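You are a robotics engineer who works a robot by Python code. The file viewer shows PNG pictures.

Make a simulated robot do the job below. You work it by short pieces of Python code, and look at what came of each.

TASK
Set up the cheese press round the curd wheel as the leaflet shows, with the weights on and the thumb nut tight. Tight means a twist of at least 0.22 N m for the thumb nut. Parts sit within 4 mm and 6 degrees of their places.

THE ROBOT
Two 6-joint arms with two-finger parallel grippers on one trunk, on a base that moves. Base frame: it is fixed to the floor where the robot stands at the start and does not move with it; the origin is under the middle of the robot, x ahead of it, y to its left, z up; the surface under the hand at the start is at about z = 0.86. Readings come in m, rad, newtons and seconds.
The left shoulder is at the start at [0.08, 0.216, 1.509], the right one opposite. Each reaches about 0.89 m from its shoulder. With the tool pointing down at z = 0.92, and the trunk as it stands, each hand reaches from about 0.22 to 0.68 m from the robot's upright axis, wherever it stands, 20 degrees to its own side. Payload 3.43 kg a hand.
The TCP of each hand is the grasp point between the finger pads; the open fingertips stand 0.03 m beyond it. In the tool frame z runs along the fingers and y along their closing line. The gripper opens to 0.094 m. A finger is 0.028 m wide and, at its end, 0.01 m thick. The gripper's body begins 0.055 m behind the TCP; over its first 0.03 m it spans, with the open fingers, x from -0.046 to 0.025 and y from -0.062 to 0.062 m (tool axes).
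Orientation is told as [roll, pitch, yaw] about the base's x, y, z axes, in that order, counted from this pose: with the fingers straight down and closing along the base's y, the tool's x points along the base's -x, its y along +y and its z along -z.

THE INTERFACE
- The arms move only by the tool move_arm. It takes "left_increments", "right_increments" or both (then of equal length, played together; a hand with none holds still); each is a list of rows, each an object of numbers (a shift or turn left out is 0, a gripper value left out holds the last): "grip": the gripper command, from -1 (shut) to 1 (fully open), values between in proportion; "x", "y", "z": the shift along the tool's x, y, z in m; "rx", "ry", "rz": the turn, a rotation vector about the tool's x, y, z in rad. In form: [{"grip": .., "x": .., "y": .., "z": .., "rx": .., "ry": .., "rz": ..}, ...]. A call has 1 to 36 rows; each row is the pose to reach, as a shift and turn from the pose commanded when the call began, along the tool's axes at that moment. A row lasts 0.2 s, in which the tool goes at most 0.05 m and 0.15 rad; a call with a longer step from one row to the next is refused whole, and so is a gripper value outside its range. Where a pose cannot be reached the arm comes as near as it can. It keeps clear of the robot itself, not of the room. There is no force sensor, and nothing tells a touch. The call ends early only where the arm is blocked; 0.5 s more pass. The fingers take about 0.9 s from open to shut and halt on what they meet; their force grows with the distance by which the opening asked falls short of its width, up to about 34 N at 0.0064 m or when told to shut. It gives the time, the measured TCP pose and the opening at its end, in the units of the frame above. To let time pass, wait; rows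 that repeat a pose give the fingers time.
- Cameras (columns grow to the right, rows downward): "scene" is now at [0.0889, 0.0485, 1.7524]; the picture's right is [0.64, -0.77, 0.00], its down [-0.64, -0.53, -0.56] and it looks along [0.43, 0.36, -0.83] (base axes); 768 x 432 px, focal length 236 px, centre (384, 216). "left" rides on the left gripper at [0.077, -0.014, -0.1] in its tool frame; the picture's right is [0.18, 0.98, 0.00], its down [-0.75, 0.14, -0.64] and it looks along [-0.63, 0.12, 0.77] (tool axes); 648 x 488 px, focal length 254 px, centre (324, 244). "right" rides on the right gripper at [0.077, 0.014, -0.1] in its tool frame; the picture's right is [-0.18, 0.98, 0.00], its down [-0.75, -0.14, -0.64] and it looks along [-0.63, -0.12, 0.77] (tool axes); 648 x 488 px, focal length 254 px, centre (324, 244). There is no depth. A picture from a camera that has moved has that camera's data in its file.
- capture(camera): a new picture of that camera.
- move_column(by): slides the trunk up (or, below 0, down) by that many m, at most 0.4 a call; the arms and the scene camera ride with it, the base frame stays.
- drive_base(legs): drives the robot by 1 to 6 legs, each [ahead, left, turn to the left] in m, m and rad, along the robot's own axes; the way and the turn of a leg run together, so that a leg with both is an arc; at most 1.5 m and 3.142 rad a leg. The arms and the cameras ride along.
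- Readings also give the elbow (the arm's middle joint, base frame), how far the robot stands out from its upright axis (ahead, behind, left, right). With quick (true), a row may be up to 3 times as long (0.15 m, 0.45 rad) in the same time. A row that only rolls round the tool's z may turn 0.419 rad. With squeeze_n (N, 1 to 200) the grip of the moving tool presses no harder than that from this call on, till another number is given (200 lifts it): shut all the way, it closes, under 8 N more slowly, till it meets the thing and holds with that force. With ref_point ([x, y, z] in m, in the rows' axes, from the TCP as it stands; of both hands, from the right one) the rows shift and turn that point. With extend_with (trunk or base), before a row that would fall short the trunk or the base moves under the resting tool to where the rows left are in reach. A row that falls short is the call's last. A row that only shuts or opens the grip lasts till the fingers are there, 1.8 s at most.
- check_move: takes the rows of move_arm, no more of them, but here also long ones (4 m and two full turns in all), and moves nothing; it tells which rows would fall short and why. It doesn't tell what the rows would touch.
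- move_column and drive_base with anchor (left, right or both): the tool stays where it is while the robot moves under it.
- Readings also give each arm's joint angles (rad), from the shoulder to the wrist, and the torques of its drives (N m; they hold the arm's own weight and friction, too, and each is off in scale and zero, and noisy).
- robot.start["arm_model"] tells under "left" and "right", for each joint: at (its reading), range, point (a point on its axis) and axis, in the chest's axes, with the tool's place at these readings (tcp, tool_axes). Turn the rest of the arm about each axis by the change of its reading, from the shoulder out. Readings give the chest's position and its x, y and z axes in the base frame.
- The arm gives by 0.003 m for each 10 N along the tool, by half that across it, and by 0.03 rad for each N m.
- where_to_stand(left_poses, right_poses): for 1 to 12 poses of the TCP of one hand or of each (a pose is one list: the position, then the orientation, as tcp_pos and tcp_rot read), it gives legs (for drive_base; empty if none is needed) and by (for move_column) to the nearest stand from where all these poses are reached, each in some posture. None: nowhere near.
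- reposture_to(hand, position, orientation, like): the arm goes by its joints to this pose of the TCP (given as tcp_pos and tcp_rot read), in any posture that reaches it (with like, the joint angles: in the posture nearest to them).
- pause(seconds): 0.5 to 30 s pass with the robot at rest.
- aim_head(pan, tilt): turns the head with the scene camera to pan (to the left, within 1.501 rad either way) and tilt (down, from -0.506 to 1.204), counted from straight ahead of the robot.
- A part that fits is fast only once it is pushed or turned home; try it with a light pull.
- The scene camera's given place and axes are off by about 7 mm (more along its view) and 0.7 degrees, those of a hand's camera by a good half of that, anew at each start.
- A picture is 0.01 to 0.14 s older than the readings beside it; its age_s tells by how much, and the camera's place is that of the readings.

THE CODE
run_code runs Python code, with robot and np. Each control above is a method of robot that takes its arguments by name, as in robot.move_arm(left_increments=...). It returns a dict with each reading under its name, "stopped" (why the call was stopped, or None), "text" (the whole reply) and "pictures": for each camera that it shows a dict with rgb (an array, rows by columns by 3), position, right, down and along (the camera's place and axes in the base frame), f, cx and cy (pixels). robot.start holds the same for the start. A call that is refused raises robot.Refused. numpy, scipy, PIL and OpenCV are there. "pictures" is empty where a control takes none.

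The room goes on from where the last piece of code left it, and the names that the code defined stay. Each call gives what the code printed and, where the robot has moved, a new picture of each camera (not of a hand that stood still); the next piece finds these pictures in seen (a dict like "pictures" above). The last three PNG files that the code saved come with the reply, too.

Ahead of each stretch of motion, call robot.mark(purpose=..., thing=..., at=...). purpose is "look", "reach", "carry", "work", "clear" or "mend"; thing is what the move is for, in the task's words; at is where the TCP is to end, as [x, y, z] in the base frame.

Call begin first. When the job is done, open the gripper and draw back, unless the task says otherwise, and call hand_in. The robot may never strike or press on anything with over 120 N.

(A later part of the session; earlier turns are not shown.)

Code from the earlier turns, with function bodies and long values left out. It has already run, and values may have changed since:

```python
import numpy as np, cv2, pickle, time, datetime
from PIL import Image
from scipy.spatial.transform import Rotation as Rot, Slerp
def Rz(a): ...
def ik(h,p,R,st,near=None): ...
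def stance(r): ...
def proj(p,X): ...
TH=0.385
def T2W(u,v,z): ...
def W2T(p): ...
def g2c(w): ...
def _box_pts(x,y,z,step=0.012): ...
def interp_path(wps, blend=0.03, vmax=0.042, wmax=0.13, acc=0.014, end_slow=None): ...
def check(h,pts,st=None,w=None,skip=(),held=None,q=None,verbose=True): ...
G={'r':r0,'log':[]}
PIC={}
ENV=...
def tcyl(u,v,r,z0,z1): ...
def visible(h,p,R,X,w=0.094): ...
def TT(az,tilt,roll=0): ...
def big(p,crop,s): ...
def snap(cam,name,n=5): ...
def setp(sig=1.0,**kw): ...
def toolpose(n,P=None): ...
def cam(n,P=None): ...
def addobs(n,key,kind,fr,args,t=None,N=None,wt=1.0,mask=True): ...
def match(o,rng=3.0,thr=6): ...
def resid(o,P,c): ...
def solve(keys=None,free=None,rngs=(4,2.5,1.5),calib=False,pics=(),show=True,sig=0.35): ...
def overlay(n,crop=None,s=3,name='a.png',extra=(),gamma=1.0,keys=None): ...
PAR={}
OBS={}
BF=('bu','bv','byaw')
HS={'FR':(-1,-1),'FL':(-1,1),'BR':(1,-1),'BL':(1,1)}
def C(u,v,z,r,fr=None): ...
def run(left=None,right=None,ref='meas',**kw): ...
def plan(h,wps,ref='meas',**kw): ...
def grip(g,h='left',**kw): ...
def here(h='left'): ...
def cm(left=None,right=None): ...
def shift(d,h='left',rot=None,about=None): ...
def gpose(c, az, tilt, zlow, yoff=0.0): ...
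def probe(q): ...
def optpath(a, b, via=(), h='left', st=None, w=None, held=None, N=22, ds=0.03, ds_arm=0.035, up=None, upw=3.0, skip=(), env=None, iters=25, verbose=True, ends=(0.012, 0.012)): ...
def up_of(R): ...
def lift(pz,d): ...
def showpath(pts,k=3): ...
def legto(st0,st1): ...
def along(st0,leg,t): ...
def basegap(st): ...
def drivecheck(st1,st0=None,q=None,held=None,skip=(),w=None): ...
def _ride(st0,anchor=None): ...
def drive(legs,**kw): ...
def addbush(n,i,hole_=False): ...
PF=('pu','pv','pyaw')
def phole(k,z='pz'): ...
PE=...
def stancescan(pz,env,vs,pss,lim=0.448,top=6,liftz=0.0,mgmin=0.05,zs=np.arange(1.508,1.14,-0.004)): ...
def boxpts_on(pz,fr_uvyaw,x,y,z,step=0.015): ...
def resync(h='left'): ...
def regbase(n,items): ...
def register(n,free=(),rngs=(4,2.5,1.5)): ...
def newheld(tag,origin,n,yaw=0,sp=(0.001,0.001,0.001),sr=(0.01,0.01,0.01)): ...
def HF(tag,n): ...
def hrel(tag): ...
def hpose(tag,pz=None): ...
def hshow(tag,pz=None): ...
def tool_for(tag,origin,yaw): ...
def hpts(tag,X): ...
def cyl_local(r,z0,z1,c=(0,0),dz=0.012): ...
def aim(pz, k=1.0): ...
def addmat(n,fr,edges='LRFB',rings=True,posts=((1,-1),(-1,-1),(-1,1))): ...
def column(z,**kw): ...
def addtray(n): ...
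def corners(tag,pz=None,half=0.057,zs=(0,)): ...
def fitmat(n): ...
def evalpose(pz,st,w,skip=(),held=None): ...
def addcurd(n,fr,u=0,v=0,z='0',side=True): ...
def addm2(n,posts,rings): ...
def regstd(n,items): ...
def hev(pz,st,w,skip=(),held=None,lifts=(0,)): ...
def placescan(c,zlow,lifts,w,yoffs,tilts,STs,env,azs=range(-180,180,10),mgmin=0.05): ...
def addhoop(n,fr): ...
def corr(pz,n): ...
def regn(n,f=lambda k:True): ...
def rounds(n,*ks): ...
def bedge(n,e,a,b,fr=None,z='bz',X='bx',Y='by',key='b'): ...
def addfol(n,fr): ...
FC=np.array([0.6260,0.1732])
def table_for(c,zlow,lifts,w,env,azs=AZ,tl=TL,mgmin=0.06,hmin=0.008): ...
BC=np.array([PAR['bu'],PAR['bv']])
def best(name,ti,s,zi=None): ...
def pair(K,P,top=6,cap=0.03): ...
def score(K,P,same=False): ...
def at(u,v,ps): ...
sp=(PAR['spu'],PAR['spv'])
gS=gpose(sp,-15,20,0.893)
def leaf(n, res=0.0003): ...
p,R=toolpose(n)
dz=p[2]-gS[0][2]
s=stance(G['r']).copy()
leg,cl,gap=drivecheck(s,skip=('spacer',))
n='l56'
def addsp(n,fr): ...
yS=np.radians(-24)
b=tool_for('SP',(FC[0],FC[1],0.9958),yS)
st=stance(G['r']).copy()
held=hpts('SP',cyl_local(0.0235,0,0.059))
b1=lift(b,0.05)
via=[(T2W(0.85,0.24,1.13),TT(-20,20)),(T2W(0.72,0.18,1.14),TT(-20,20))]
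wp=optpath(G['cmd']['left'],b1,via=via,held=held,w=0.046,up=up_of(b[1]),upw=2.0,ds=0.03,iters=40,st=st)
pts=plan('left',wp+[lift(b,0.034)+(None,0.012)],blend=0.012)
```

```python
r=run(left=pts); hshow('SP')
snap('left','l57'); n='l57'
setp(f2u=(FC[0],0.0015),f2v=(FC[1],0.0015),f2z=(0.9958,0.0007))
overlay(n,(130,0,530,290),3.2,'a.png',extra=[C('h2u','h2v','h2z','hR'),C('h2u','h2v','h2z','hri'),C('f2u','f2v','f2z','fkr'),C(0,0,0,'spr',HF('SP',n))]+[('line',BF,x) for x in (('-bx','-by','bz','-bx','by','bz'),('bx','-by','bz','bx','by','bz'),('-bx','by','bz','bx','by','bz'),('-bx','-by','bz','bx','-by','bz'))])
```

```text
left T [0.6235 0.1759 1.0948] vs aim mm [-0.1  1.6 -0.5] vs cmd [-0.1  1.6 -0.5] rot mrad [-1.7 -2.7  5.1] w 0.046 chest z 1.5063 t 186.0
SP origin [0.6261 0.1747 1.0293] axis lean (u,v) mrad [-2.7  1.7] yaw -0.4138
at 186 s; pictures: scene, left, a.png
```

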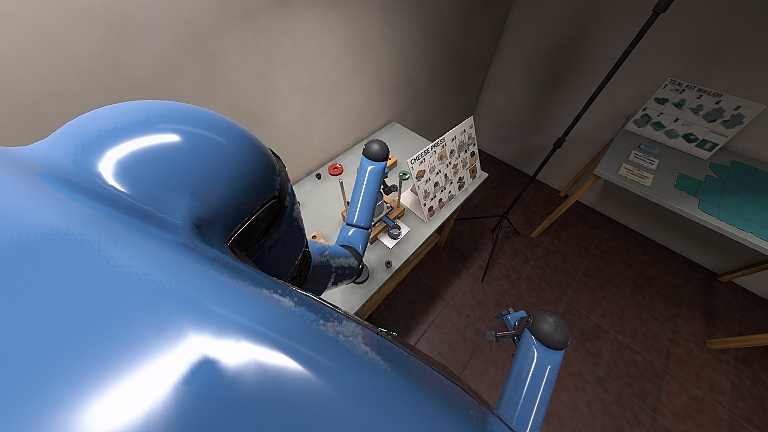

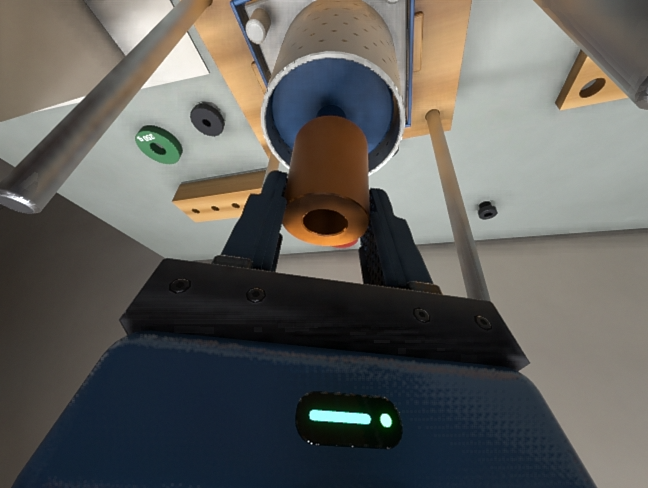

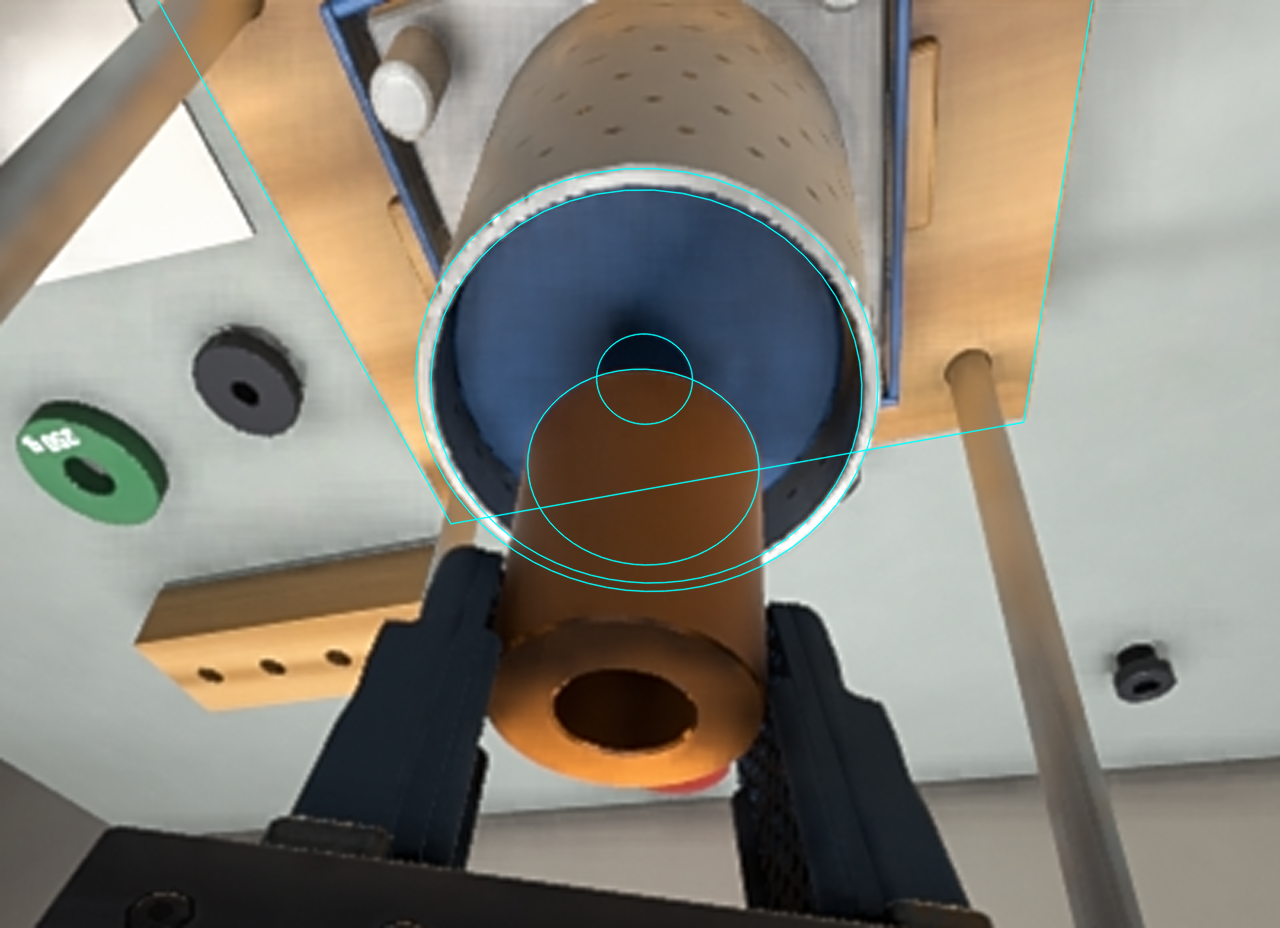

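```python
rounds(n,'gr','nut','b2'); bedge(n,'R',-0.04,0.07); bedge(n,'L',0.0,0.088); bedge(n,'B',0.055,0.07)
addobs(n,'H_to','arc',None,('h2u','h2v','h2z','hR'),(-130,130),N=60,wt=2); addobs(n,'H_ti','arc',None,('h2u','h2v','h2z','hri'),(-130,130),N=60,wt=2)
regn(n)
addobs(n,'F_kb','arc',None,('f2u','f2v','f2z','fkr'),(-60,60),N=14); addobs(n,'F_l','arc',None,('f2u','f2v','f2z-0.0007','fr_-0.0003'),(85,125),N=14); addobs(n,'F_r','arc',None,('f2u','f2v','f2z-0.0007','fr_-0.0003'),(-125,-85),N=14)
solve(lambda k:k[0]==n and k[1][:2]=='F_',free=['f2u','f2v','f2z'],rngs=(2,1.5,1))
addsp(n,HF('SP',n)); solve(lambda k:k[0] in('l56',n) and k[1][:2]=='s_',free=['SP'+k for k in 'xyzab'],rngs=(1.5,1.0)); hshow('SP',n)
overlay(n,(250,40,420,260),5,'a.png',gamma=0.6)
```

```text
registered l57 277 edges, med 0.14 [0.5, -0.5, 0.5, 0.9, -1.9, 0.6] bad []
edges 39 median |res| px 0.25 bad: []
f2u=0.6286(0.2)  f2v=0.1718(0.1)  f2z=0.9927(0.3)
edges 235 median |res| px 0.24 bad: []
SPa=-0.0013(1.5)  SPb=-0.0084(1.7)  SPx=0.0196(0.1)  SPy=-0.0002(0.1)  SPz=0.0620(0.1)
SP origin [0.6261 0.1741 1.0303] axis lean (u,v) mrad [-6.8  3.2] yaw -0.4135
at 186 s; pictures: a.png
```

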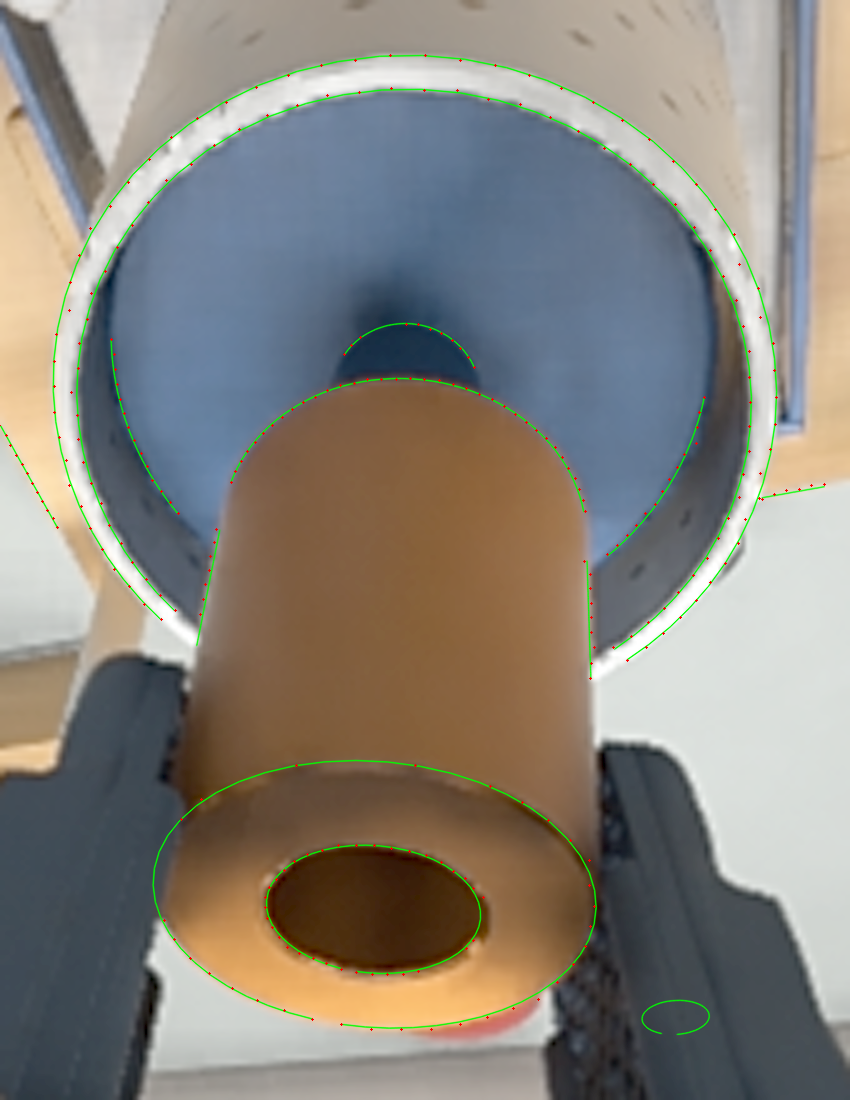

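```python
setp(f2z=(0.9955,0.0001)); solve(lambda k:k[0]==n and k[1][:2]=='F_',free=['f2u','f2v','f2z'],rngs=(2,1.5,1))
FC=np.array([0.6263,0.1729]); PAR['SPb']=-0.004
b=tool_for('SP',(FC[0],FC[1],0.9955),yS)
t0=corr(lift(b,0.030),n); t1=corr(lift(b,0.018),n)
r=run(left=plan('left',[t0+(None,0.003),t1+(None,0.004)],blend=0.002)); hshow('SP'); print(G['r']['left_joint torques'],G['log'][-2]['left_joint torques'])
snap('left','l58'); n='l58'
def regpress(n,extra=()):
    rounds(n,*extra); addobs(n,'H_to','arc',None,('h2u','h2v','h2z','hR'),(-120,120),N=60,wt=2); addobs(n,'H_ti','arc',None,('h2u','h2v','h2z','hri'),(-120,120),N=60,wt=2)
regpress(n,('gr','nut')); bedge(n,'R',-0.04,0.06); bedge(n,'L',0.0,0.088); regn(n)
addsp(n,HF('SP',n)); solve(lambda k:k[0]==n and k[1][:2]=='s_',free=['SP'+k for k in 'xyzab'],rngs=(2.5,1.5,1.0)); hshow('SP',n)
overlay(n,(230,40,430,260),4.5,'a.png',gamma=0.6)
```

```text
edges 35 median |res| px 0.90 bad: [(('l57', 'F_l'), 13, 1.0), (('l57', 'F_r'), 11, 1.0)]
f2u=0.6272(0.1)  f2v=0.1723(0.1)  f2z=0.9954(0.1)
left T [0.6234 0.1719 1.0794] vs aim mm [-0.5 -1.2  0.9] vs cmd [-0.5 -1.2  0.9] rot mrad [-2.7 -4.6 -2.5] w 0.046 chest z 1.5063 t 188.0
SP origin [0.6256 0.1707 1.0144] axis lean (u,v) mrad [-0.   0.8] yaw -0.4268
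[-0.4, 13.19, 0.26, 6.64, -0.17, 0.33, 0.1] [-0.04, 12.46, -0.03, 6.37, -0.14, 0.16, -0.1]
registered l58 268 edges, med 0.24 [-0.5, 1.6, 0.7, -1.0, -2.3, 1.7] bad []
edges 121 median |res| px 0.23 bad: []
SPa=-0.0001(1.9)  SPb=-0.0056(2.3)  SPx=0.0197(0.1)  SPy=-0.0000(0.1)  SPz=0.0622(0.2)
SP origin [0.6259 0.1723 1.015 ] axis lean (u,v) mrad [-3.9  3.3] yaw -0.4240
at 188 s; pictures: scene, left, a.png
```

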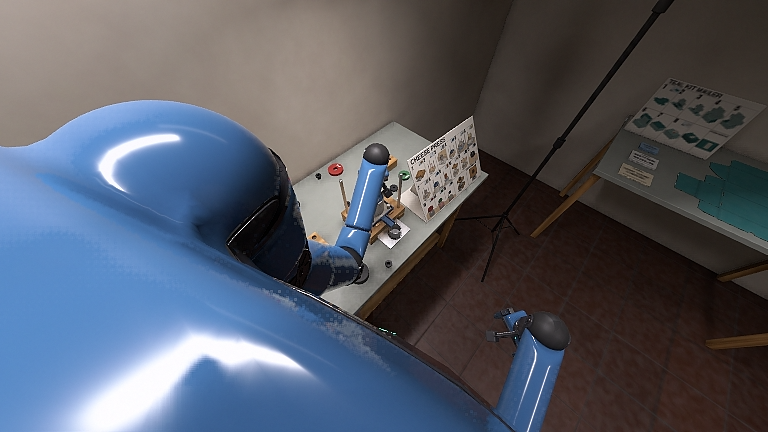

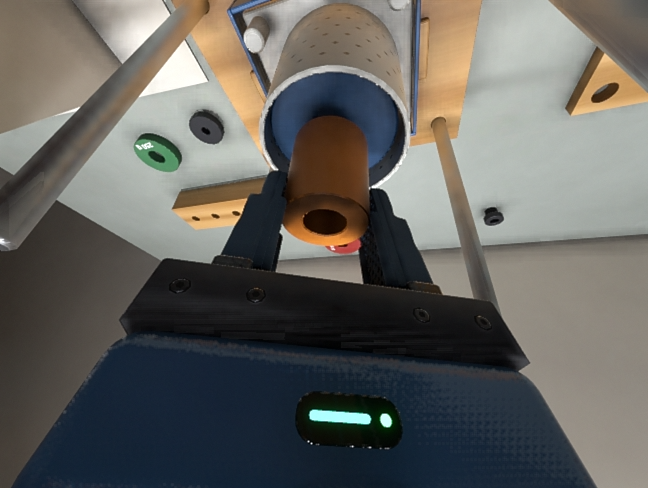

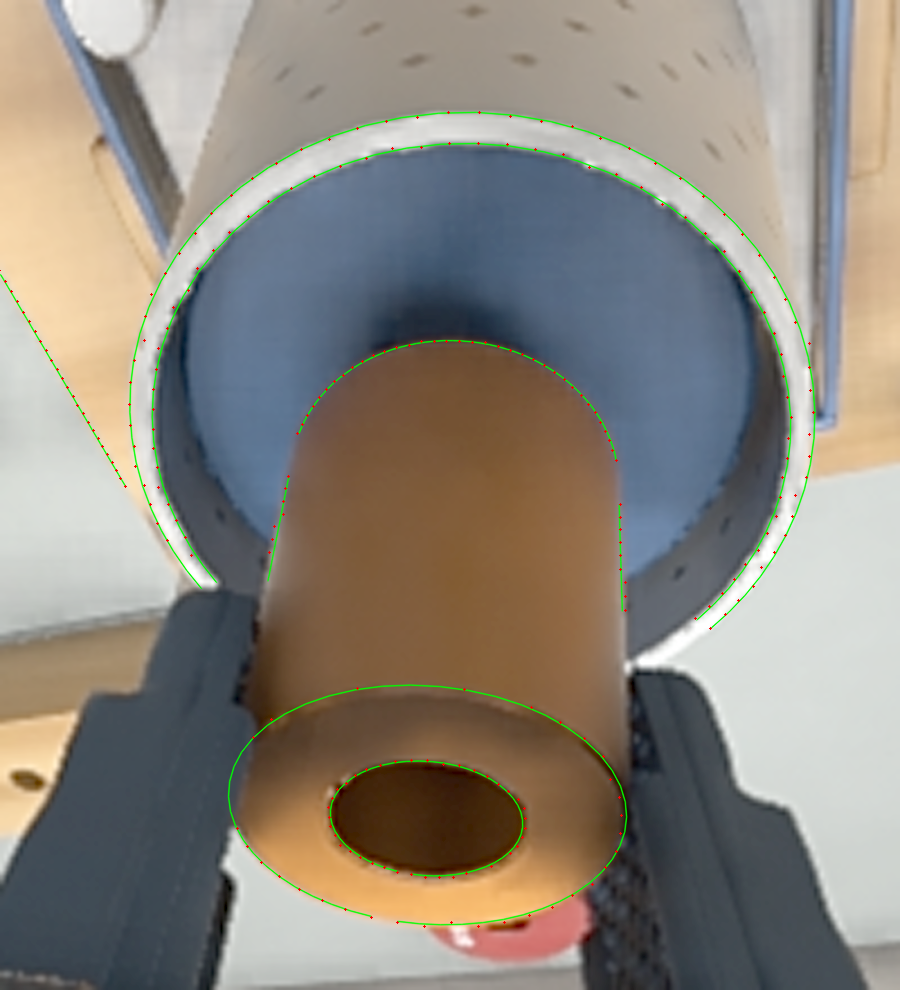

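```python
t1=shift([0.0,0.0002,0.9938-1.015])
r=run(left=plan('left',[t1+(None,0.006)])); hshow('SP'); print(G['r']['left_joint torques'],G['log'][-2]['left_joint torques'])
snap('left','l59'); n='l59'
regpress(n,('gr','nut')); bedge(n,'R',-0.04,0.05); bedge(n,'L',0.0,0.088); regn(n)
addsp(n,HF('SP',n)); solve(lambda k:k[0]==n and k[1][:2]=='s_',free=['SP'+k for k in 'xyzab'],rngs=(2.5,1.5,1.0)); hshow('SP',n)
overlay(n,(230,40,430,260),4.5,'a.png',gamma=0.6)
```

```text
left T [0.6242 0.1726 1.0639] vs aim mm [ 0.3 -0.7  6.6] vs cmd [ 0.3 -0.7  6.6] rot mrad [-5.3 -7.9  0.2] w 0.046 chest z 1.5064 t 189.3
SP origin [0.6267 0.1714 0.9988] axis lean (u,v) mrad [-5.3  2.9] yaw -0.4241
[0.06, 8.8, -0.22, 4.61, 0.13, -0.19, -0.06] [-0.4, 13.19, 0.26, 6.64, -0.17, 0.33, 0.1]
registered l59 256 edges, med 0.29 [-1.7, 0.4, -0.8, -3.6, -2.9, 1.1] bad []
edges 122 median |res| px 0.25 bad: []
SPa=0.0000(1.9)  SPb=-0.0066(2.2)  SPx=0.0196(0.1)  SPy=0.0000(0.1)  SPz=0.0623(0.2)
SP origin [0.6255 0.172  0.9979] axis lean (u,v) mrad [-8.1  8.5] yaw -0.4228
at 189 s; pictures: scene, left, a.png
```

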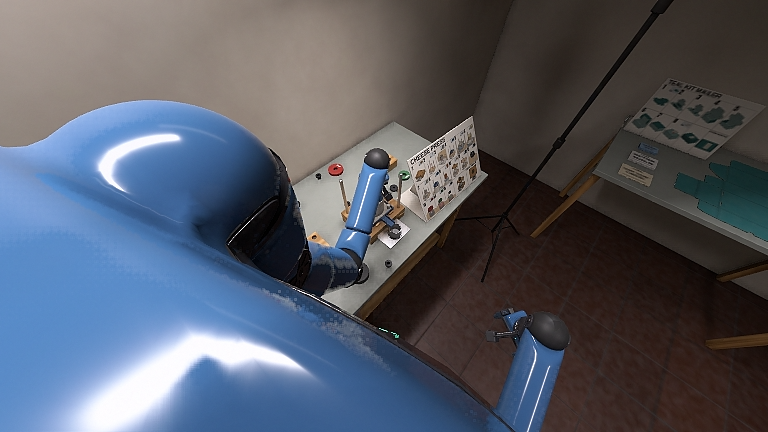

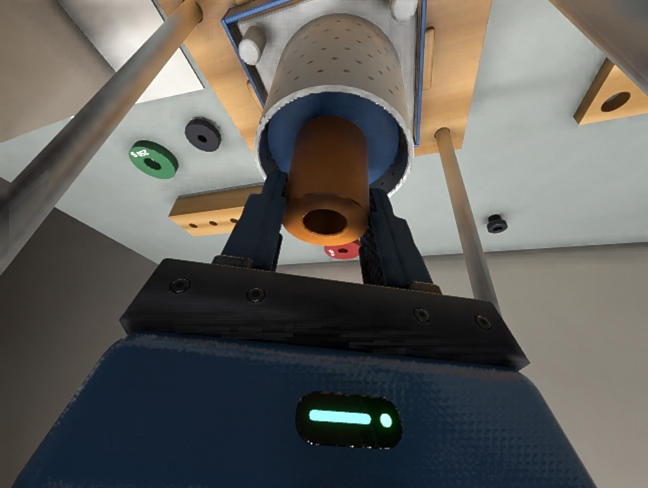

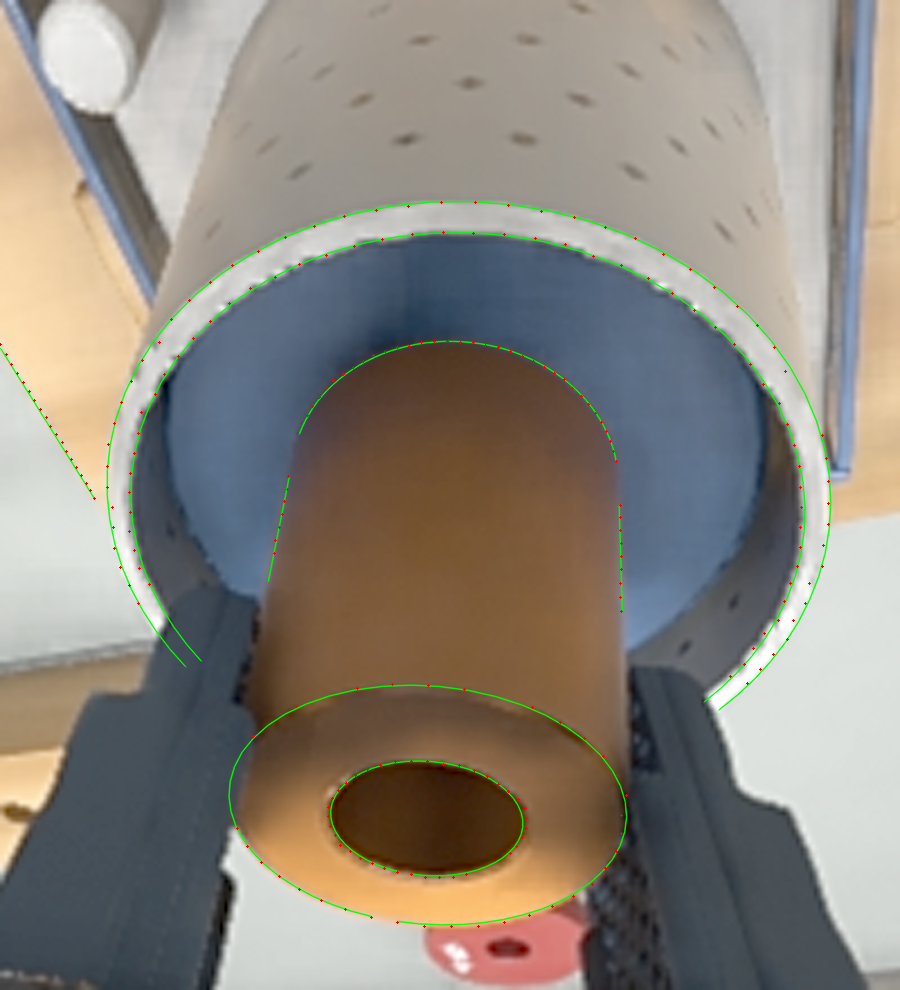

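```python
setp(f3u=(0.626,0.003),f3v=(0.1725,0.003),f3z=(0.9955,0.00001),f3r=(0.0432,0.001),s3u=(0.6255,0.003),s3v=(0.172,0.003))
for m in ('l59','l58'):
    addobs(m,'G_l','arc',None,('f3u','f3v','f3z','f3r'),(75,125),N=20); addobs(m,'G_r','arc',None,('f3u','f3v','f3z','f3r'),(-125,-75),N=20)
    solve(lambda k:k[0]==m and k[1][:2]=='G_',free=['f3u','f3v','f3r'],rngs=(3,1.5,1))
addobs('l59','S_b','arc',None,('s3u','s3v','f3z+0.0005','spr'),(-70,70)); solve(lambda k:k==('l59','S_b'),free=['s3u','s3v'],rngs=(5,2,1))
solve(lambda k:k[0]=='l59' and k[1][:2]=='G_',free=['f3u','f3v','f3r'],rngs=(3,1.5,1))
overlay('l59',(240,70,430,220),6,'a.png',gamma=0.6,keys=lambda k:k[1][0] in 'GS')
ims=[]
for m in ('l21','l43','l48','l44','l55'):
    uv=proj(cam(m),T2W(PAR['spu'],PAR['spv'],0.91)).astype(int); x0=int(np.clip(uv[0]-45,0,558)); y0=int(np.clip(uv[1]-45,0,398)); im=big(PIC[m],(x0,y0,x0+90,y0+90),4); ims.append((255*(im/255.)**0.5).astype(np.uint8))
Image.fromarray(np.hstack(ims)).save('b.png')
```

```text
edges 35 median |res| px 0.12 bad: []
f3r=0.0423(0.1)  f3u=0.6268(0.3)  f3v=0.1723(0.1)
edges 40 median |res| px 0.13 bad: []
f3r=0.0424(0.1)  f3u=0.6274(0.2)  f3v=0.1724(0.1)
edges 36 median |res| px 0.14 bad: []
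s3u=0.6267(0.1)  s3v=0.1715(0.1)
edges 35 median |res| px 0.13 bad: []
f3r=0.0423(0.1)  f3u=0.6269(0.3)  f3v=0.1723(0.1)
at 189 s; pictures: a.png, b.png
```

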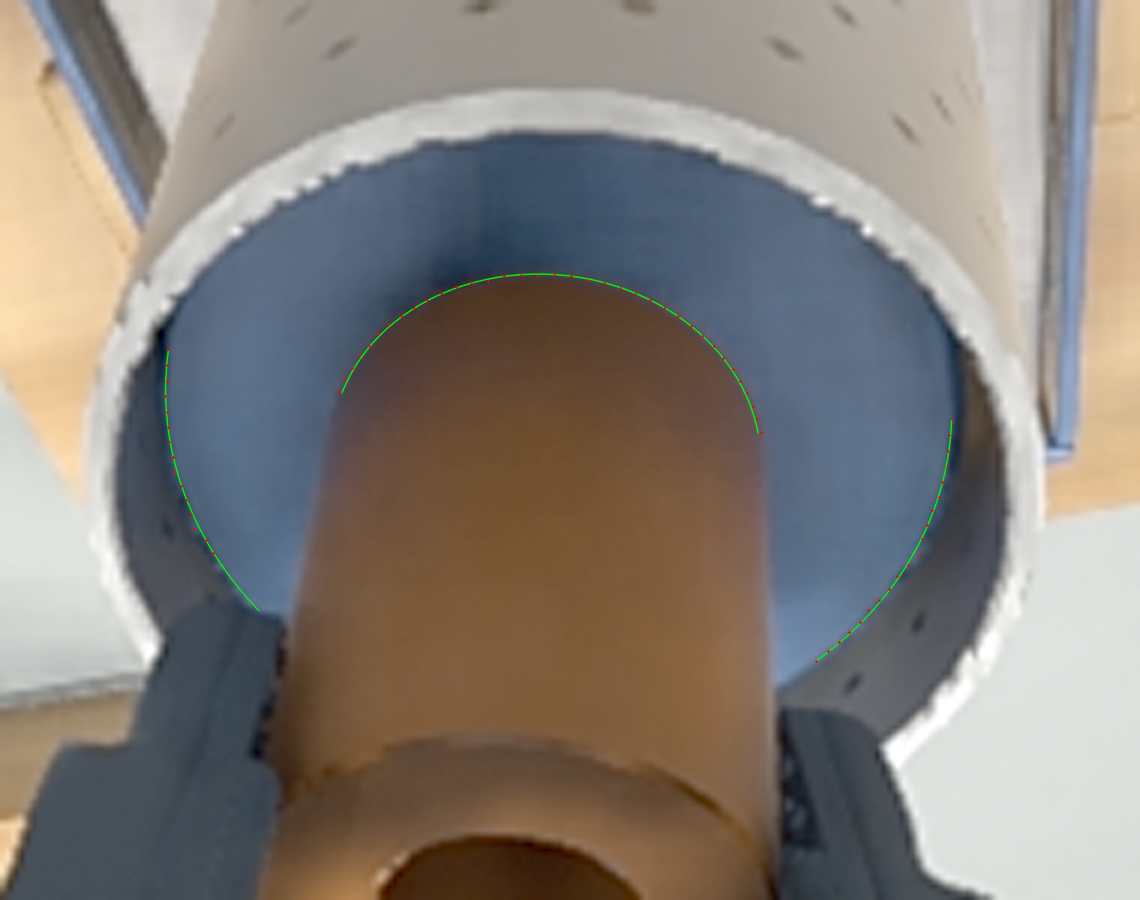

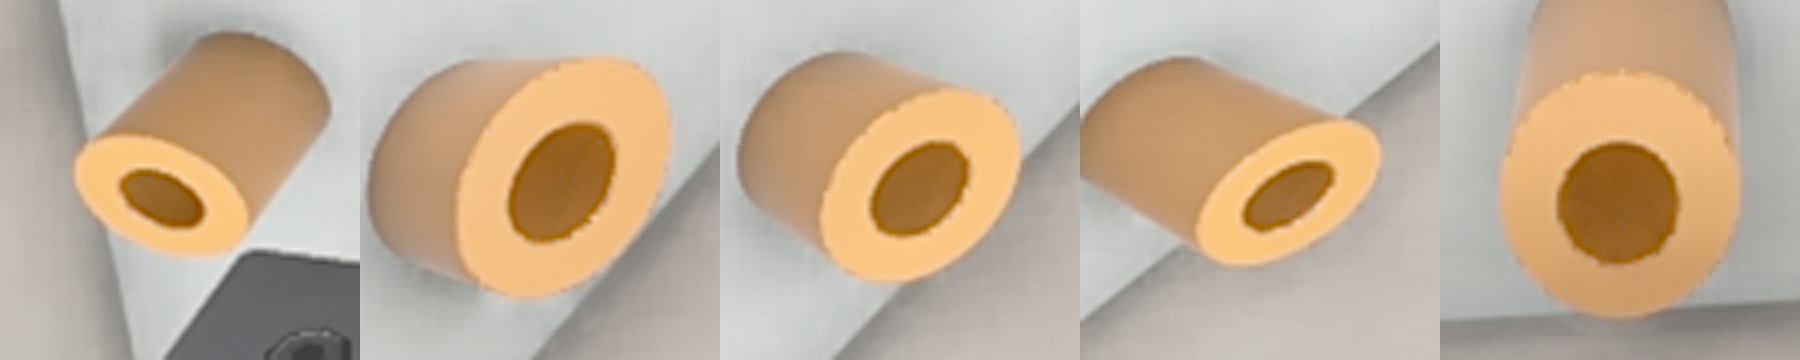

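```python
SPC=np.array([0.6258,0.1720]); ENV.pop('knob',None); ENV['spacer']=tcyl(SPC[0],SPC[1],0.0235,0.99,1.056)
st=stance(G['r']).copy(); st[3]=1.507
pc=(PAR['pu'],PAR['pv']); PZ=1.056   # underside of the plate when set
def plate_holes(c,yaw,z): return np.array([T2W(*(np.array(c)+Rz(yaw)[:2,:2]@[HS[k][0]*PAR['hx'],HS[k][1]*PAR['hy']]),z) for k in ('FL','FR','BL','BR')])
for zl in (0.895,0.905):
 for tilt in (24,30,36):
  for az in (-90,-75,-60,-45,-30,-15,0):
    g=gpose(pc,az,tilt,zl); pk=hev(g,st,0.044,('pin','plate'),lifts=(0,0.03))
    pl_=gpose(BC,az-0.75,tilt,zl-0.860+PZ); pl=hev(pl_,st,0.02,('spacer',),lifts=(0,0.04,0.078))
    ok,uv=visible('left',*pl_,plate_holes(BC,PAR['byaw'],PZ+0.014),0.02)
    if pk[0]>0.05 and pl[0]>0.05: print(zl,tilt,az,pk,pl,[tuple(u.astype(int).tolist()) if o else None for o,u in zip(ok,uv)])
```

```text
0.895 30 -90 (0.081, (0.035, 'fing', 'table')) (0.071, (0.0427, 'body', 'rodFL')) [None, (243, 206), (574, 16), None]
0.895 36 -90 (0.09, (0.035, 'fing', 'table')) (0.165, (0.0353, 'body', 'rodFL')) [None, (244, 194), (593, 21), None]
0.905 36 -90 (0.088, (0.045, 'fing', 'table')) (0.138, (0.0444, 'body', 'rodFL')) [None, (246, 184), None, (390, 207)]
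at 189 s; pictures: none, as the robot has not moved
```

```python
for zl in (0.893,0.903):
 for tilt,azs in ((30,(-100,-90,-82)),(34,(-100,-90,-82)),(-30,(80,90,98)),(-34,(80,90,98)),(-38,(80,90,98))):
  for az in azs:
    g=gpose(pc,az,tilt,zl); pk=hev(g,st,0.044,('pin','plate',('fing','table')),lifts=(0,0.03))
    pl_=gpose(BC,az-0.75,tilt,zl-0.860+PZ); pl=hev(pl_,st,0.02,('spacer',),lifts=(0,0.04,0.075))
    ok,uv=visible('left',*pl_,plate_holes(BC,PAR['byaw'],PZ+0.014),0.02)
    if pk[0]>0.04 and pl[0]>0.04: print(zl,tilt,az,pk,pl,[tuple(u.astype(int).tolist()) if o else None for o,u in zip(ok,uv)],ik('left',*pl_,st)[0].round(2))
```

```text
0.893 30 -100 (0.133, (0.0921, 'cam', 'table')) (0.043, (0.04, 'body', 'rodFL')) [None, (261, 215), None, (407, 225)] [ 0.69  0.28  1.83  0.43 -1.77 -0.8 ]
0.893 30 -90 (0.081, (0.0921, 'cam', 'table')) (0.084, (0.041, 'body', 'rodFL')) [None, (242, 208), (576, 20), None] [ 0.66  0.24  1.89  0.35 -1.72 -0.63]
0.893 34 -100 (0.145, (0.0826, 'cam', 'table')) (0.097, (0.036, 'body', 'rodFL')) [None, (262, 208), None, (409, 219)] [ 0.72  0.25  1.85  0.49 -1.72 -0.82]
0.893 34 -90 (0.087, (0.0826, 'cam', 'table')) (0.146, (0.036, 'body', 'rodFL')) [None, (243, 200), (588, 23), None] [ 0.69  0.21  1.91  0.41 -1.66 -0.65]
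0.893 -30 80 (0.133, (0.0906, 'body', 'table')) (0.043, (0.0291, 'body', 'rodBL')) [None, (416, 77), None, (206, 77)] [ 0.69  0.28  1.83  0.43 -1.77  2.34]
0.893 -30 90 (0.081, (0.0906, 'body', 'table')) (0.084, (0.0252, 'body', 'rodFL')) [None, (435, 98), None, (230, 59)] [ 0.66  0.24  1.89  0.35 -1.72  2.51]
0.893 -34 80 (0.145, (0.0856, 'body', 'table')) (0.097, (0.0234, 'body', 'rodBL')) [None, (410, 86), None, (209, 85)] [ 0.72  0.25  1.85  0.49 -1.72  2.32]
0.893 -34 90 (0.087, (0.0856, 'body', 'table')) (0.146, (0.0199, 'body', 'rodBL')) [None, (429, 105), None, (232, 68)] [ 0.69  0.21  1.91  0.41 -1.66  2.49]
0.893 -38 80 (0.157, (0.0803, 'body', 'table')) (0.154, (0.0177, 'body', 'rodBL')) [None, (406, 94), None, (211, 93)] [ 0.75  0.22  1.85  0.55 -1.67  2.3 ]
0.893 -38 90 (0.094, (0.0803, 'body', 'table')) (0.211, (0.0143, 'body', 'rodBL')) [None, (424, 112), None, (234, 77)] [ 0.71  0.17  1.92  0.46 -1.59  2.47]
0.893 -38 98 (0.042, (0.0803, 'body', 'table')) (0.251, (0.0155, 'body', 'rodFL')) [None, (437, 129), None, (254, 68)] [ 0.67  0.14  1.96  0.37 -1.54  2.61]
0.903 30 -90 (0.081, (0.1021, 'cam', 'table')) (0.057, (0.0498, 'body', 'rodFL')) [None, (244, 198), None, None] [ 0.66  0.25  1.9   0.36 -1.75 -0.62]
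0.903 34 -100 (0.144, (0.0926, 'cam', 'table')) (0.072, (0.0449, 'body', 'rodFL')) [None, (264, 198), None, (409, 209)] [ 0.72  0.26  1.86  0.49 -1.74 -0.81]
0.903 34 -90 (0.086, (0.0926, 'cam', 'table')) (0.119, (0.045, 'body', 'rodFL')) [None, (245, 190), None, (389, 212)] [ 0.69  0.22  1.92  0.41 -1.68 -0.64]
0.903 -30 90 (0.081, (0.1006, 'body', 'table')) (0.057, (0.035, 'body', 'rodFL')) [None, (428, 103), None, (234, 67)] [ 0.66  0.25  1.9   0.36 -1.75  2.52]
0.903 -34 80 (0.144, (0.0956, 'body', 'table')) (0.072, (0.0322, 'body', 'rodBL')) [None, (405, 93), None, (214, 93)] [ 0.72  0.26  1.86  0.49 -1.74  2.34]
0.903 -34 90 (0.086, (0.0956, 'body', 'table')) (0.119, (0.0298, 'body', 'rodBL')) [None, (423, 111), None, (236, 77)] [ 0.69  0.22  1.92  0.41 -1.68  2.5 ]
0.903 -38 80 (0.156, (0.0903, 'body', 'table')) (0.129, (0.0264, 'body', 'rodBL')) [None, (400, 101), None, (216, 101)] [ 0.75  0.23  1.87  0.55 -1.69  2.31]
0.903 -38 90 (0.092, (0.0903, 'body', 'table')) (0.185, (0.0243, 'body', 'rodBL')) [None, (418, 119), None, (238, 86)] [ 0.71  0.18  1.94  0.46 -1.62  2.48]
at 189 s; pictures: none, as the robot has not moved
```

```python
gP=gpose(pc,82,-35,0.902); print(hev(gP,st,0.044,('pin','plate'),lifts=(0,0.03,0.06)),ik('left',*gP,st)[0])
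a0=shift([0,0,0.005]); a1=lift(a0,0.04); pre=lift(gP,0.05)
via=[(T2W(0.63,0.25,1.17),TT(0,10)@Rz(0)),(T2W(0.65,0.42,1.08),TT(60,-25))]
via=[(T2W(0.63,0.26,1.17),Rot.from_rotvec(T2W(-0.35,-0.1,0)).as_matrix()@TT(10,0)),(T2W(0.65,0.42,1.08),TT(70,-30))]
wp=optpath(a1,pre,via=via,w=0.06,ds=0.028,iters=50,N=24,st=st)
pts=[(a0[0],a0[1],None),(a0[0],a0[1],g2c(0.062))]+interp_path([(a0[0],a0[1],None),a1+(None,0.022)]+wp+[gP+(None,0.015)],blend=0.015)
for i,(p,R,g) in enumerate(pts):
    if i>1: pts[i]=(p,R,g2c(0.062) if (W2T(p)[2]<1.11 and W2T(p)[1]<0.3) else g2c(0.044))
mg,cl,dq,q=check('left',pts[3:],skip=('spacer','pin')); showpath(pts,2); cm(pts)
```

```text
(0.13, (0.042, 'fing', 'table')) [ 1.6336 -0.0786  1.6384  0.5911 -1.7222  1.3313]
optpath it 7 cost 2.72 len 0.38
left rows 22 joint margin (0.085, 14, array([ 1.3702, -0.1354,  1.9796,  0.5983, -1.7596,  1.3489])) max dq (0.11, 0) 
  clear [(0.027, 'fing', 'plate', 21), (0.0306, 'fing', 'rodBL', 7), (0.042, 'fing', 'table', 21), (0.0436, 'body', 'rodBL', 7), (0.0471, 'body', 'rodFR', 0)]
    [0.624 0.173 1.062] lean  19 toward  -25, cam side  155
    [0.624 0.173 1.078] lean  19 toward  -25, cam side  155
    [0.624 0.183 1.111] lean  20 toward  -32, cam side  160
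    [0.625 0.217 1.119] lean  20 toward  -50, cam side  172
    [0.627 0.255 1.108] lean  21 toward  -65, cam side -176
    [0.629 0.294 1.091] lean  22 toward  -76, cam side -164
    [0.632 0.334 1.072] lean  25 toward  -84, cam side -153
    [0.636 0.373 1.053] lean  28 toward  -89, cam side -142
    [0.641 0.414 1.033] lean  32 toward  -92, cam side -129
    [0.647 0.459 1.011] lean  35 toward  -94, cam side -114
    [0.653 0.507 0.988] lean  35 toward  -97, cam side -100
    [0.654 0.515 0.961] lean  35 toward  -98, cam side  -98
    [0.654 0.515 0.935] lean  35 toward  -98, cam side  -98
    [0.654 0.515 0.935] lean  35 toward  -98, cam side  -98
every row is in reach
at 189 s; pictures: scene
```

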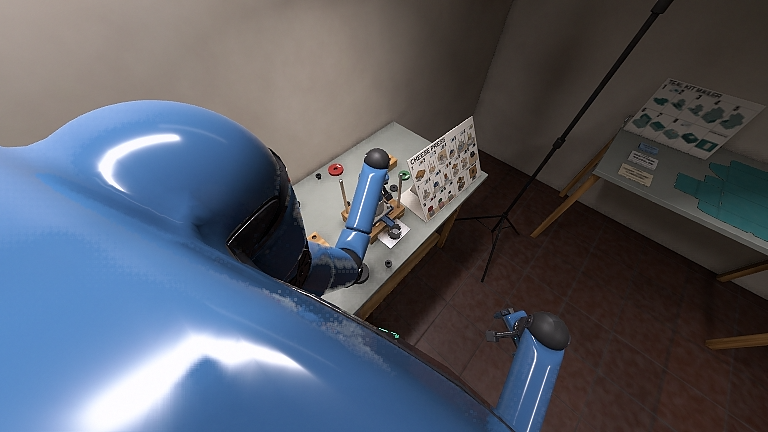

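```python
addobs('l59','ph','circ',PF,('hx','-hy','pz','phr')); o_=OBS['l59','ph']; match(o_,3); res=resid(o_,PAR,cam('l59')); print(len(res),np.median(np.abs(res))); del OBS['l59','ph']
assert len(res)>10 and np.median(np.abs(res))<1.5
robot.mark(purpose='reach',thing='top plate',at=[float(x) for x in gP[0]])
r=run(left=pts)
snap('left','l60'); n='l60'
overlay(n,(0,0,648,340),2,'a.png',extra=[('line',PF,PE[e]) for e in 'FBLR']+[C('%d*hx'%sx,'%d*hy'%sy,'pz','phr',PF) for sx in (1,-1) for sy in (1,-1)]+[C(0,0,'pz','pinr',PF),C(0,0,'pinz','pinr',PF),C(0,0,'stz','str_',PF)])
```

```text
30 1.6249999999443916
Traceback (most recent call last):
  File "code177", line 3, in <module>
    assert len(res)>10 and np.median(np.abs(res))<1.5
           ^^^^^^^^^^^^^^^^^^^^^^^^^^^^^^^^^^^^^^^^^^
AssertionError
at 189 s; pictures: none, as the robot has not moved
```

```python
robot.mark(purpose='reach',thing='top plate',at=[float(x) for x in gP[0]])
r=run(left=pts)
snap('left','l60'); n='l60'
overlay(n,(0,0,648,340),2,'a.png',extra=[('line',PF,PE[e]) for e in 'FBLR']+[C('%d*hx'%sx,'%d*hy'%sy,'pz','phr',PF) for sx in (1,-1) for sy in (1,-1)]+[C(0,0,'pz','pinr',PF),C(0,0,'pinz','pinr',PF),C(0,0,'stz','str_',PF)])
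```

```text
left T [0.6548 0.5155 0.9367] vs aim mm [0.4 0.  2.1] vs cmd [0.4 0.  2.1] rot mrad [-2.8  2.9  3.1] w 0.0442 chest z 1.5074 t 195.1
at 195 s; pictures: scene, left, a.png
```

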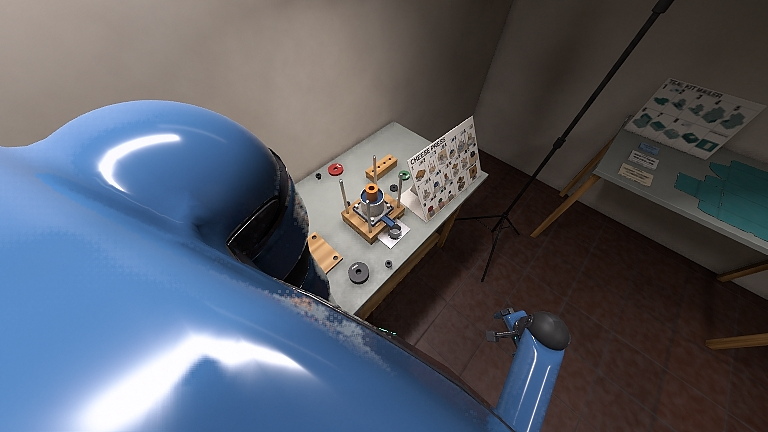

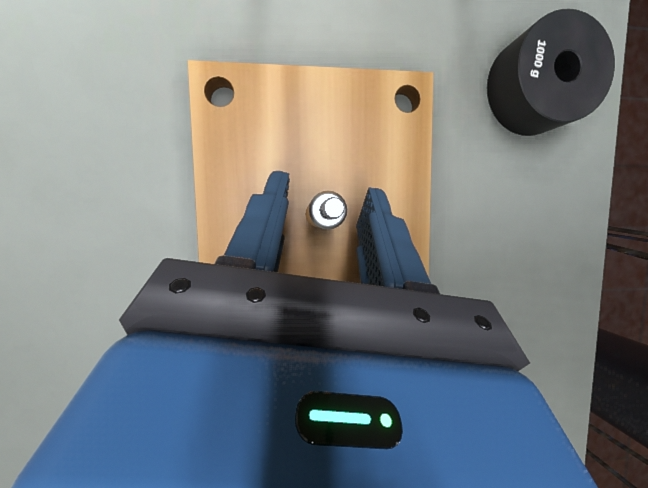

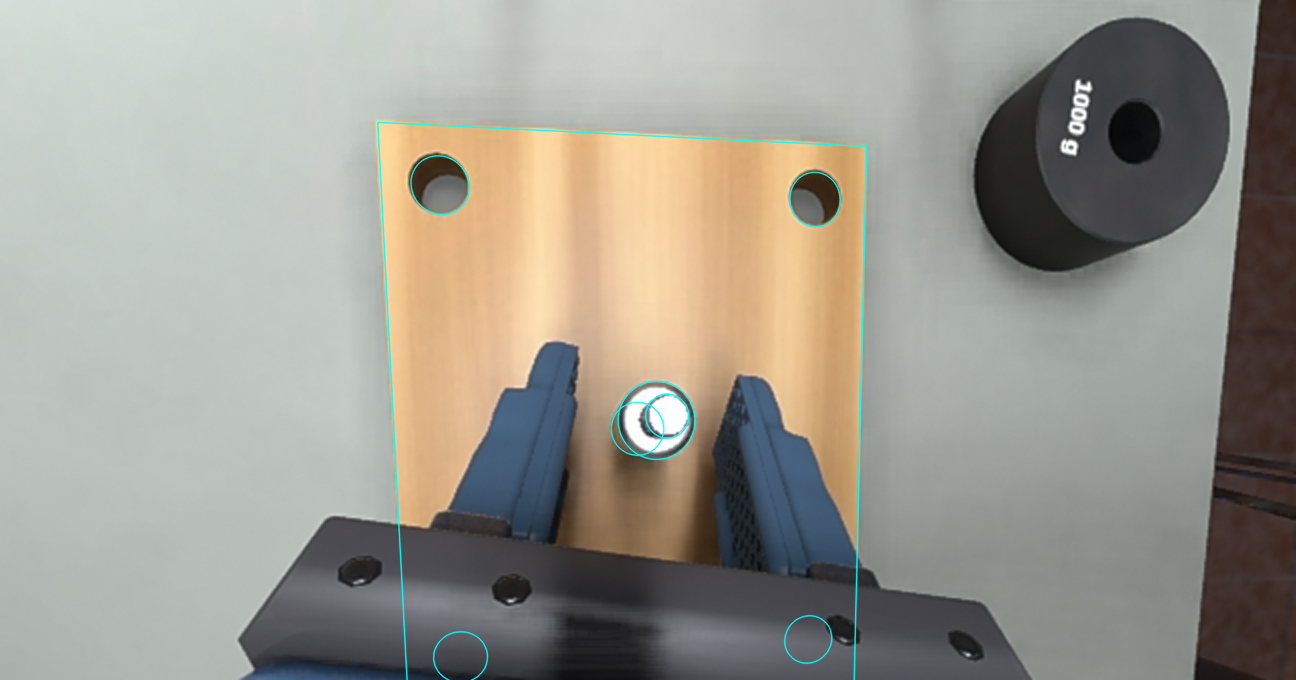

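```python
r=grip(-1.0); resync()
snap('left','l61'); n='l61'
setp(pt=(0.014,0.0005),phx=(0.0678,0.0005),phy=(0.085,0.0005))
def addplate(n,fr,z='pt',holes=((1,-1),(-1,-1)),bott=True):
    addobs(n,'p_R','line',fr,('-px','-py',z,'px','-py',z)); addobs(n,'p_F','line',fr,('-px','-py',z,'-px','0.02',z)); addobs(n,'p_B','line',fr,('px','-py',z,'px','0.02',z))
    for sx,sy in holes: addobs(n,'p_h%d%d'%(sx,sy),'circ',fr,('%d*phx'%sx,'%d*phy'%sy,z,'phr'))
    addobs(n,'p_pin','circ',fr,(0,0,z+'+pinz-pz-0.0005','pinr'),mask=False,wt=0.5)
addplate('l60',PF,'pz'); rounds('l60','bl'); regn('l60'); 
solve(lambda k:k[0]=='l60' and k[1][:2]=='p_',free=['phx','phy','px','py','phr'],rngs=(1.5,1))
rounds(n,'bl')
for i in range(6): setp(**{n+'_%d'%i:(PAR['l60_%d'%i],0.0004 if i<3 else 0.001)})
regn(n)
newheld('PL',(pc[0],pc[1],PAR['tz']),n,PAR['pyaw'],sp=(0.001,0.001,0.001),sr=(0.005,0.005,0.02))
addplate(n,HF('PL',n)); solve(lambda k:k[0]==n and k[1][:2]=='p_',free=['PL'+k for k in 'xyzabc'],rngs=(3,1.5,1.0)); hshow('PL',n)
overlay(n,(170,40,460,270),4,'a.png')
```

```text
width 0.0194 T [0.6551 0.5159 0.9364]
registered l60 267 edges, med 0.23 [-0.3, -0.0, -0.7, 1.5, 0.2, -0.5] bad []
edges 226 median |res| px 0.13 bad: []
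phr=0.0100(0.1)  phx=0.0680(0.1)  phy=0.0851(0.1)  px=0.0878(0.1)  py=0.1050(0.1)
registered l61 40 edges, med 0.37 [-0.5, -0.2, -0.9, 1.9, -0.1, -0.6] bad []
edges 220 median |res| px 0.13 bad: []
PLa=-0.0011(1.4)  PLb=-0.0031(1.3)  PLc=0.0028(0.8)  PLx=-0.0346(0.1)  PLy=-0.0001(0.1)  PLz=0.0682(0.2)
PL origin [0.6532 0.5053 0.8598] axis lean (u,v) mrad [-3.2  1. ] yaw 0.0322
at 196 s; pictures: scene, left, a.png
```

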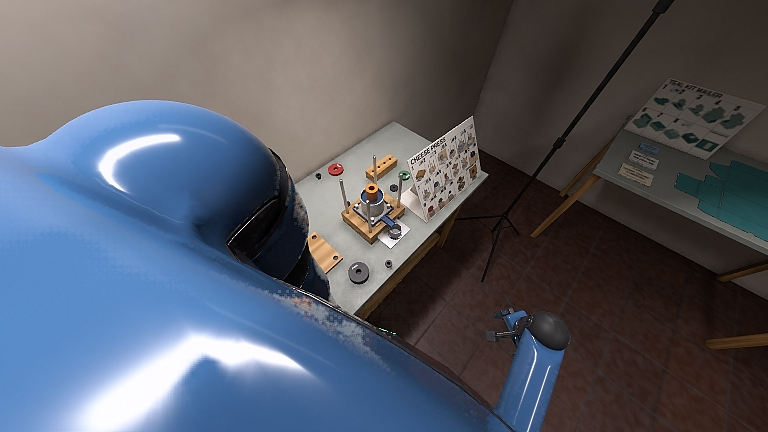

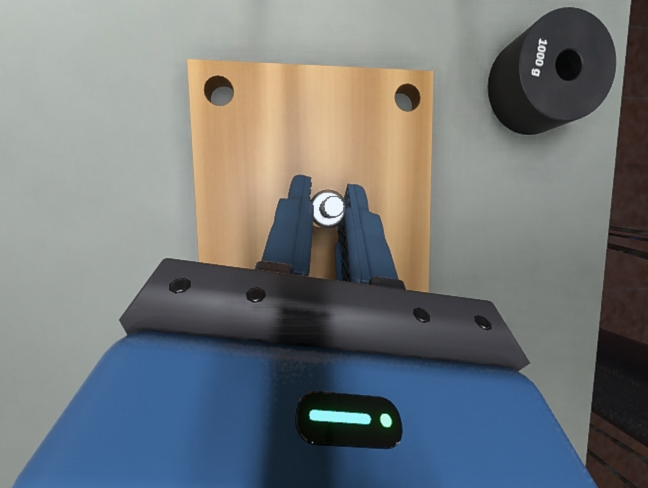

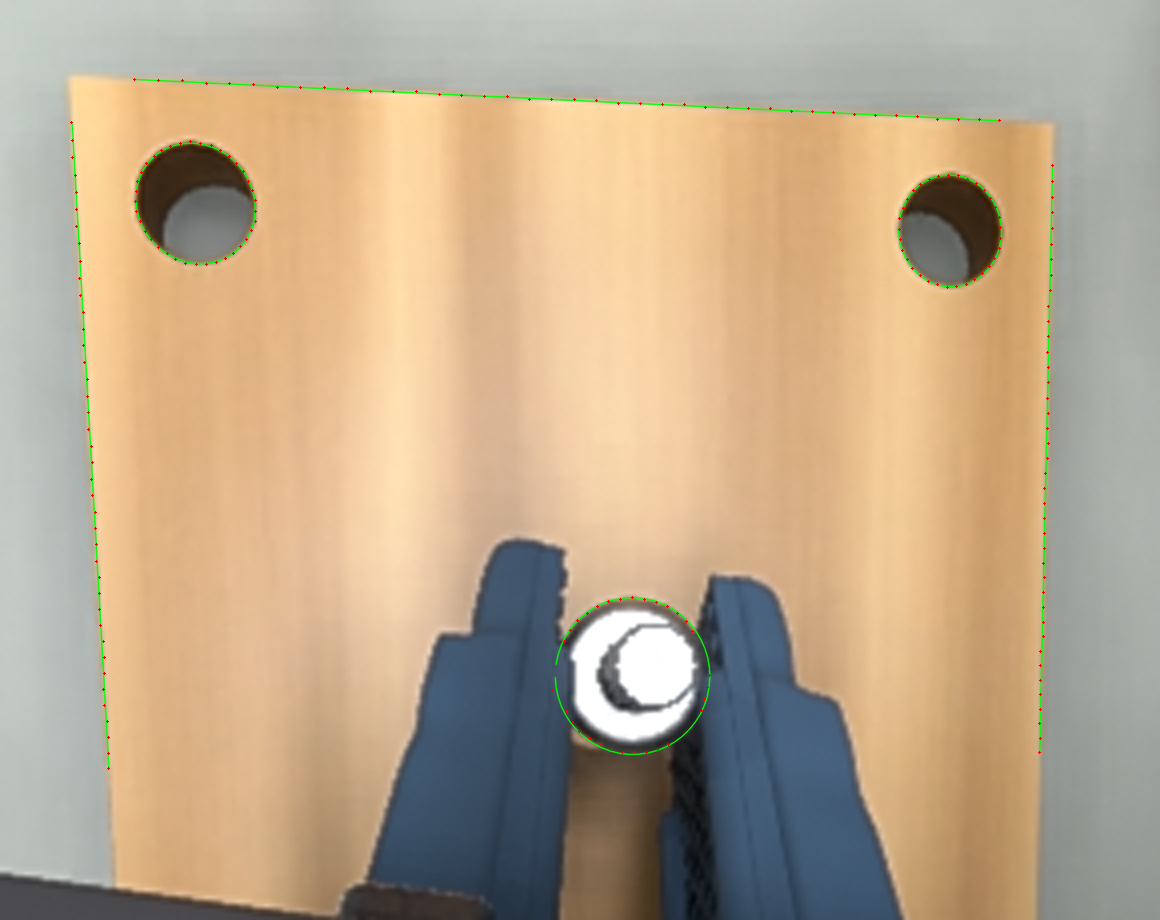

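```python
ENV.pop('plate',None); ENV.pop('pin',None)
PAR['PLb']=-0.001; PAR['PLa']=0.
plL=_box_pts((-0.088,0.088),(-0.105,0.105),(0,0.014),0.012); held=hpts('PL',plL)
b=tool_for('PL',(BC[0],BC[1],PZ),PAR['byaw'])
a1=lift(G['cmd']['left'],0.03); b1=lift(b,0.094)
print(hev(b1,st,0.02,held=held))
Rt=Rot.from_rotvec(T2W(-0.2,-0.15,0)).as_matrix()
via=[(T2W(0.68,0.47,1.13),Rt@b[1]),(T2W(0.67,0.36,1.23),Rt@b[1]),(T2W(0.63,0.23,1.24),b[1])]
wp=optpath(a1,b1,via=via,held=held,w=0.02,up=up_of(b[1]),upw=2.0,ds=0.028,iters=60,N=24,st=st)
pts=plan('left',[a1+(None,0.018)]+wp+[lift(b,0.079)+(None,0.01)],blend=0.015,vmax=0.036)
check('left',pts[1:-2],held=held,w=0.02,skip=(('held','table'),)); showpath(pts,2); cm(pts)
print([round(np.degrees(np.linalg.norm(hpose('PL',p[:2])[1]))) for p in pts])
```

```text
(0.048, (0.028, 'held', 'rodBL'))
optpath it 8 cost 4.03 len 0.49
left rows 15 joint margin (0.062, 14, array([ 0.7425,  0.3593,  2.0488,  0.5336, -1.9449,  2.5209])) max dq (0.14, 4) 
  clear [(0.0277, 'held', 'rodBL', 10), (0.0277, 'held', 'rodFL', 14), (0.0309, 'held', 'rodFR', 14), (0.0312, 'held', 'rodBR', 14), (0.0519, 'held', 'leaflet', 14)]
    [0.655 0.516 0.951] lean  35 toward  -98, cam side  -98
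    [0.656 0.505 0.993] lean  35 toward  -97, cam side  -97
    [0.658 0.477 1.058] lean  36 toward  -93, cam side  -94
    [0.661 0.449 1.123] lean  38 toward  -84, cam side  -88
    [0.66  0.415 1.185] lean  44 toward  -80, cam side  -85
    [0.662 0.353 1.213] lean  43 toward  -82, cam side  -84
    [0.657 0.283 1.224] lean  40 toward  -85, cam side  -86
    [0.641 0.215 1.228] lean  38 toward  -92, cam side  -92
    [0.627 0.183 1.22 ] lean  35 toward  -99, cam side  -99
    [0.627 0.183 1.211] lean  35 toward  -99, cam side  -99
every row is in reach
[0, 0, 0, 0, 1, 2, 4, 7, 9, 10, 8, 7, 5, 4, 3, 1, 0, 0]
at 196 s; pictures: scene
```

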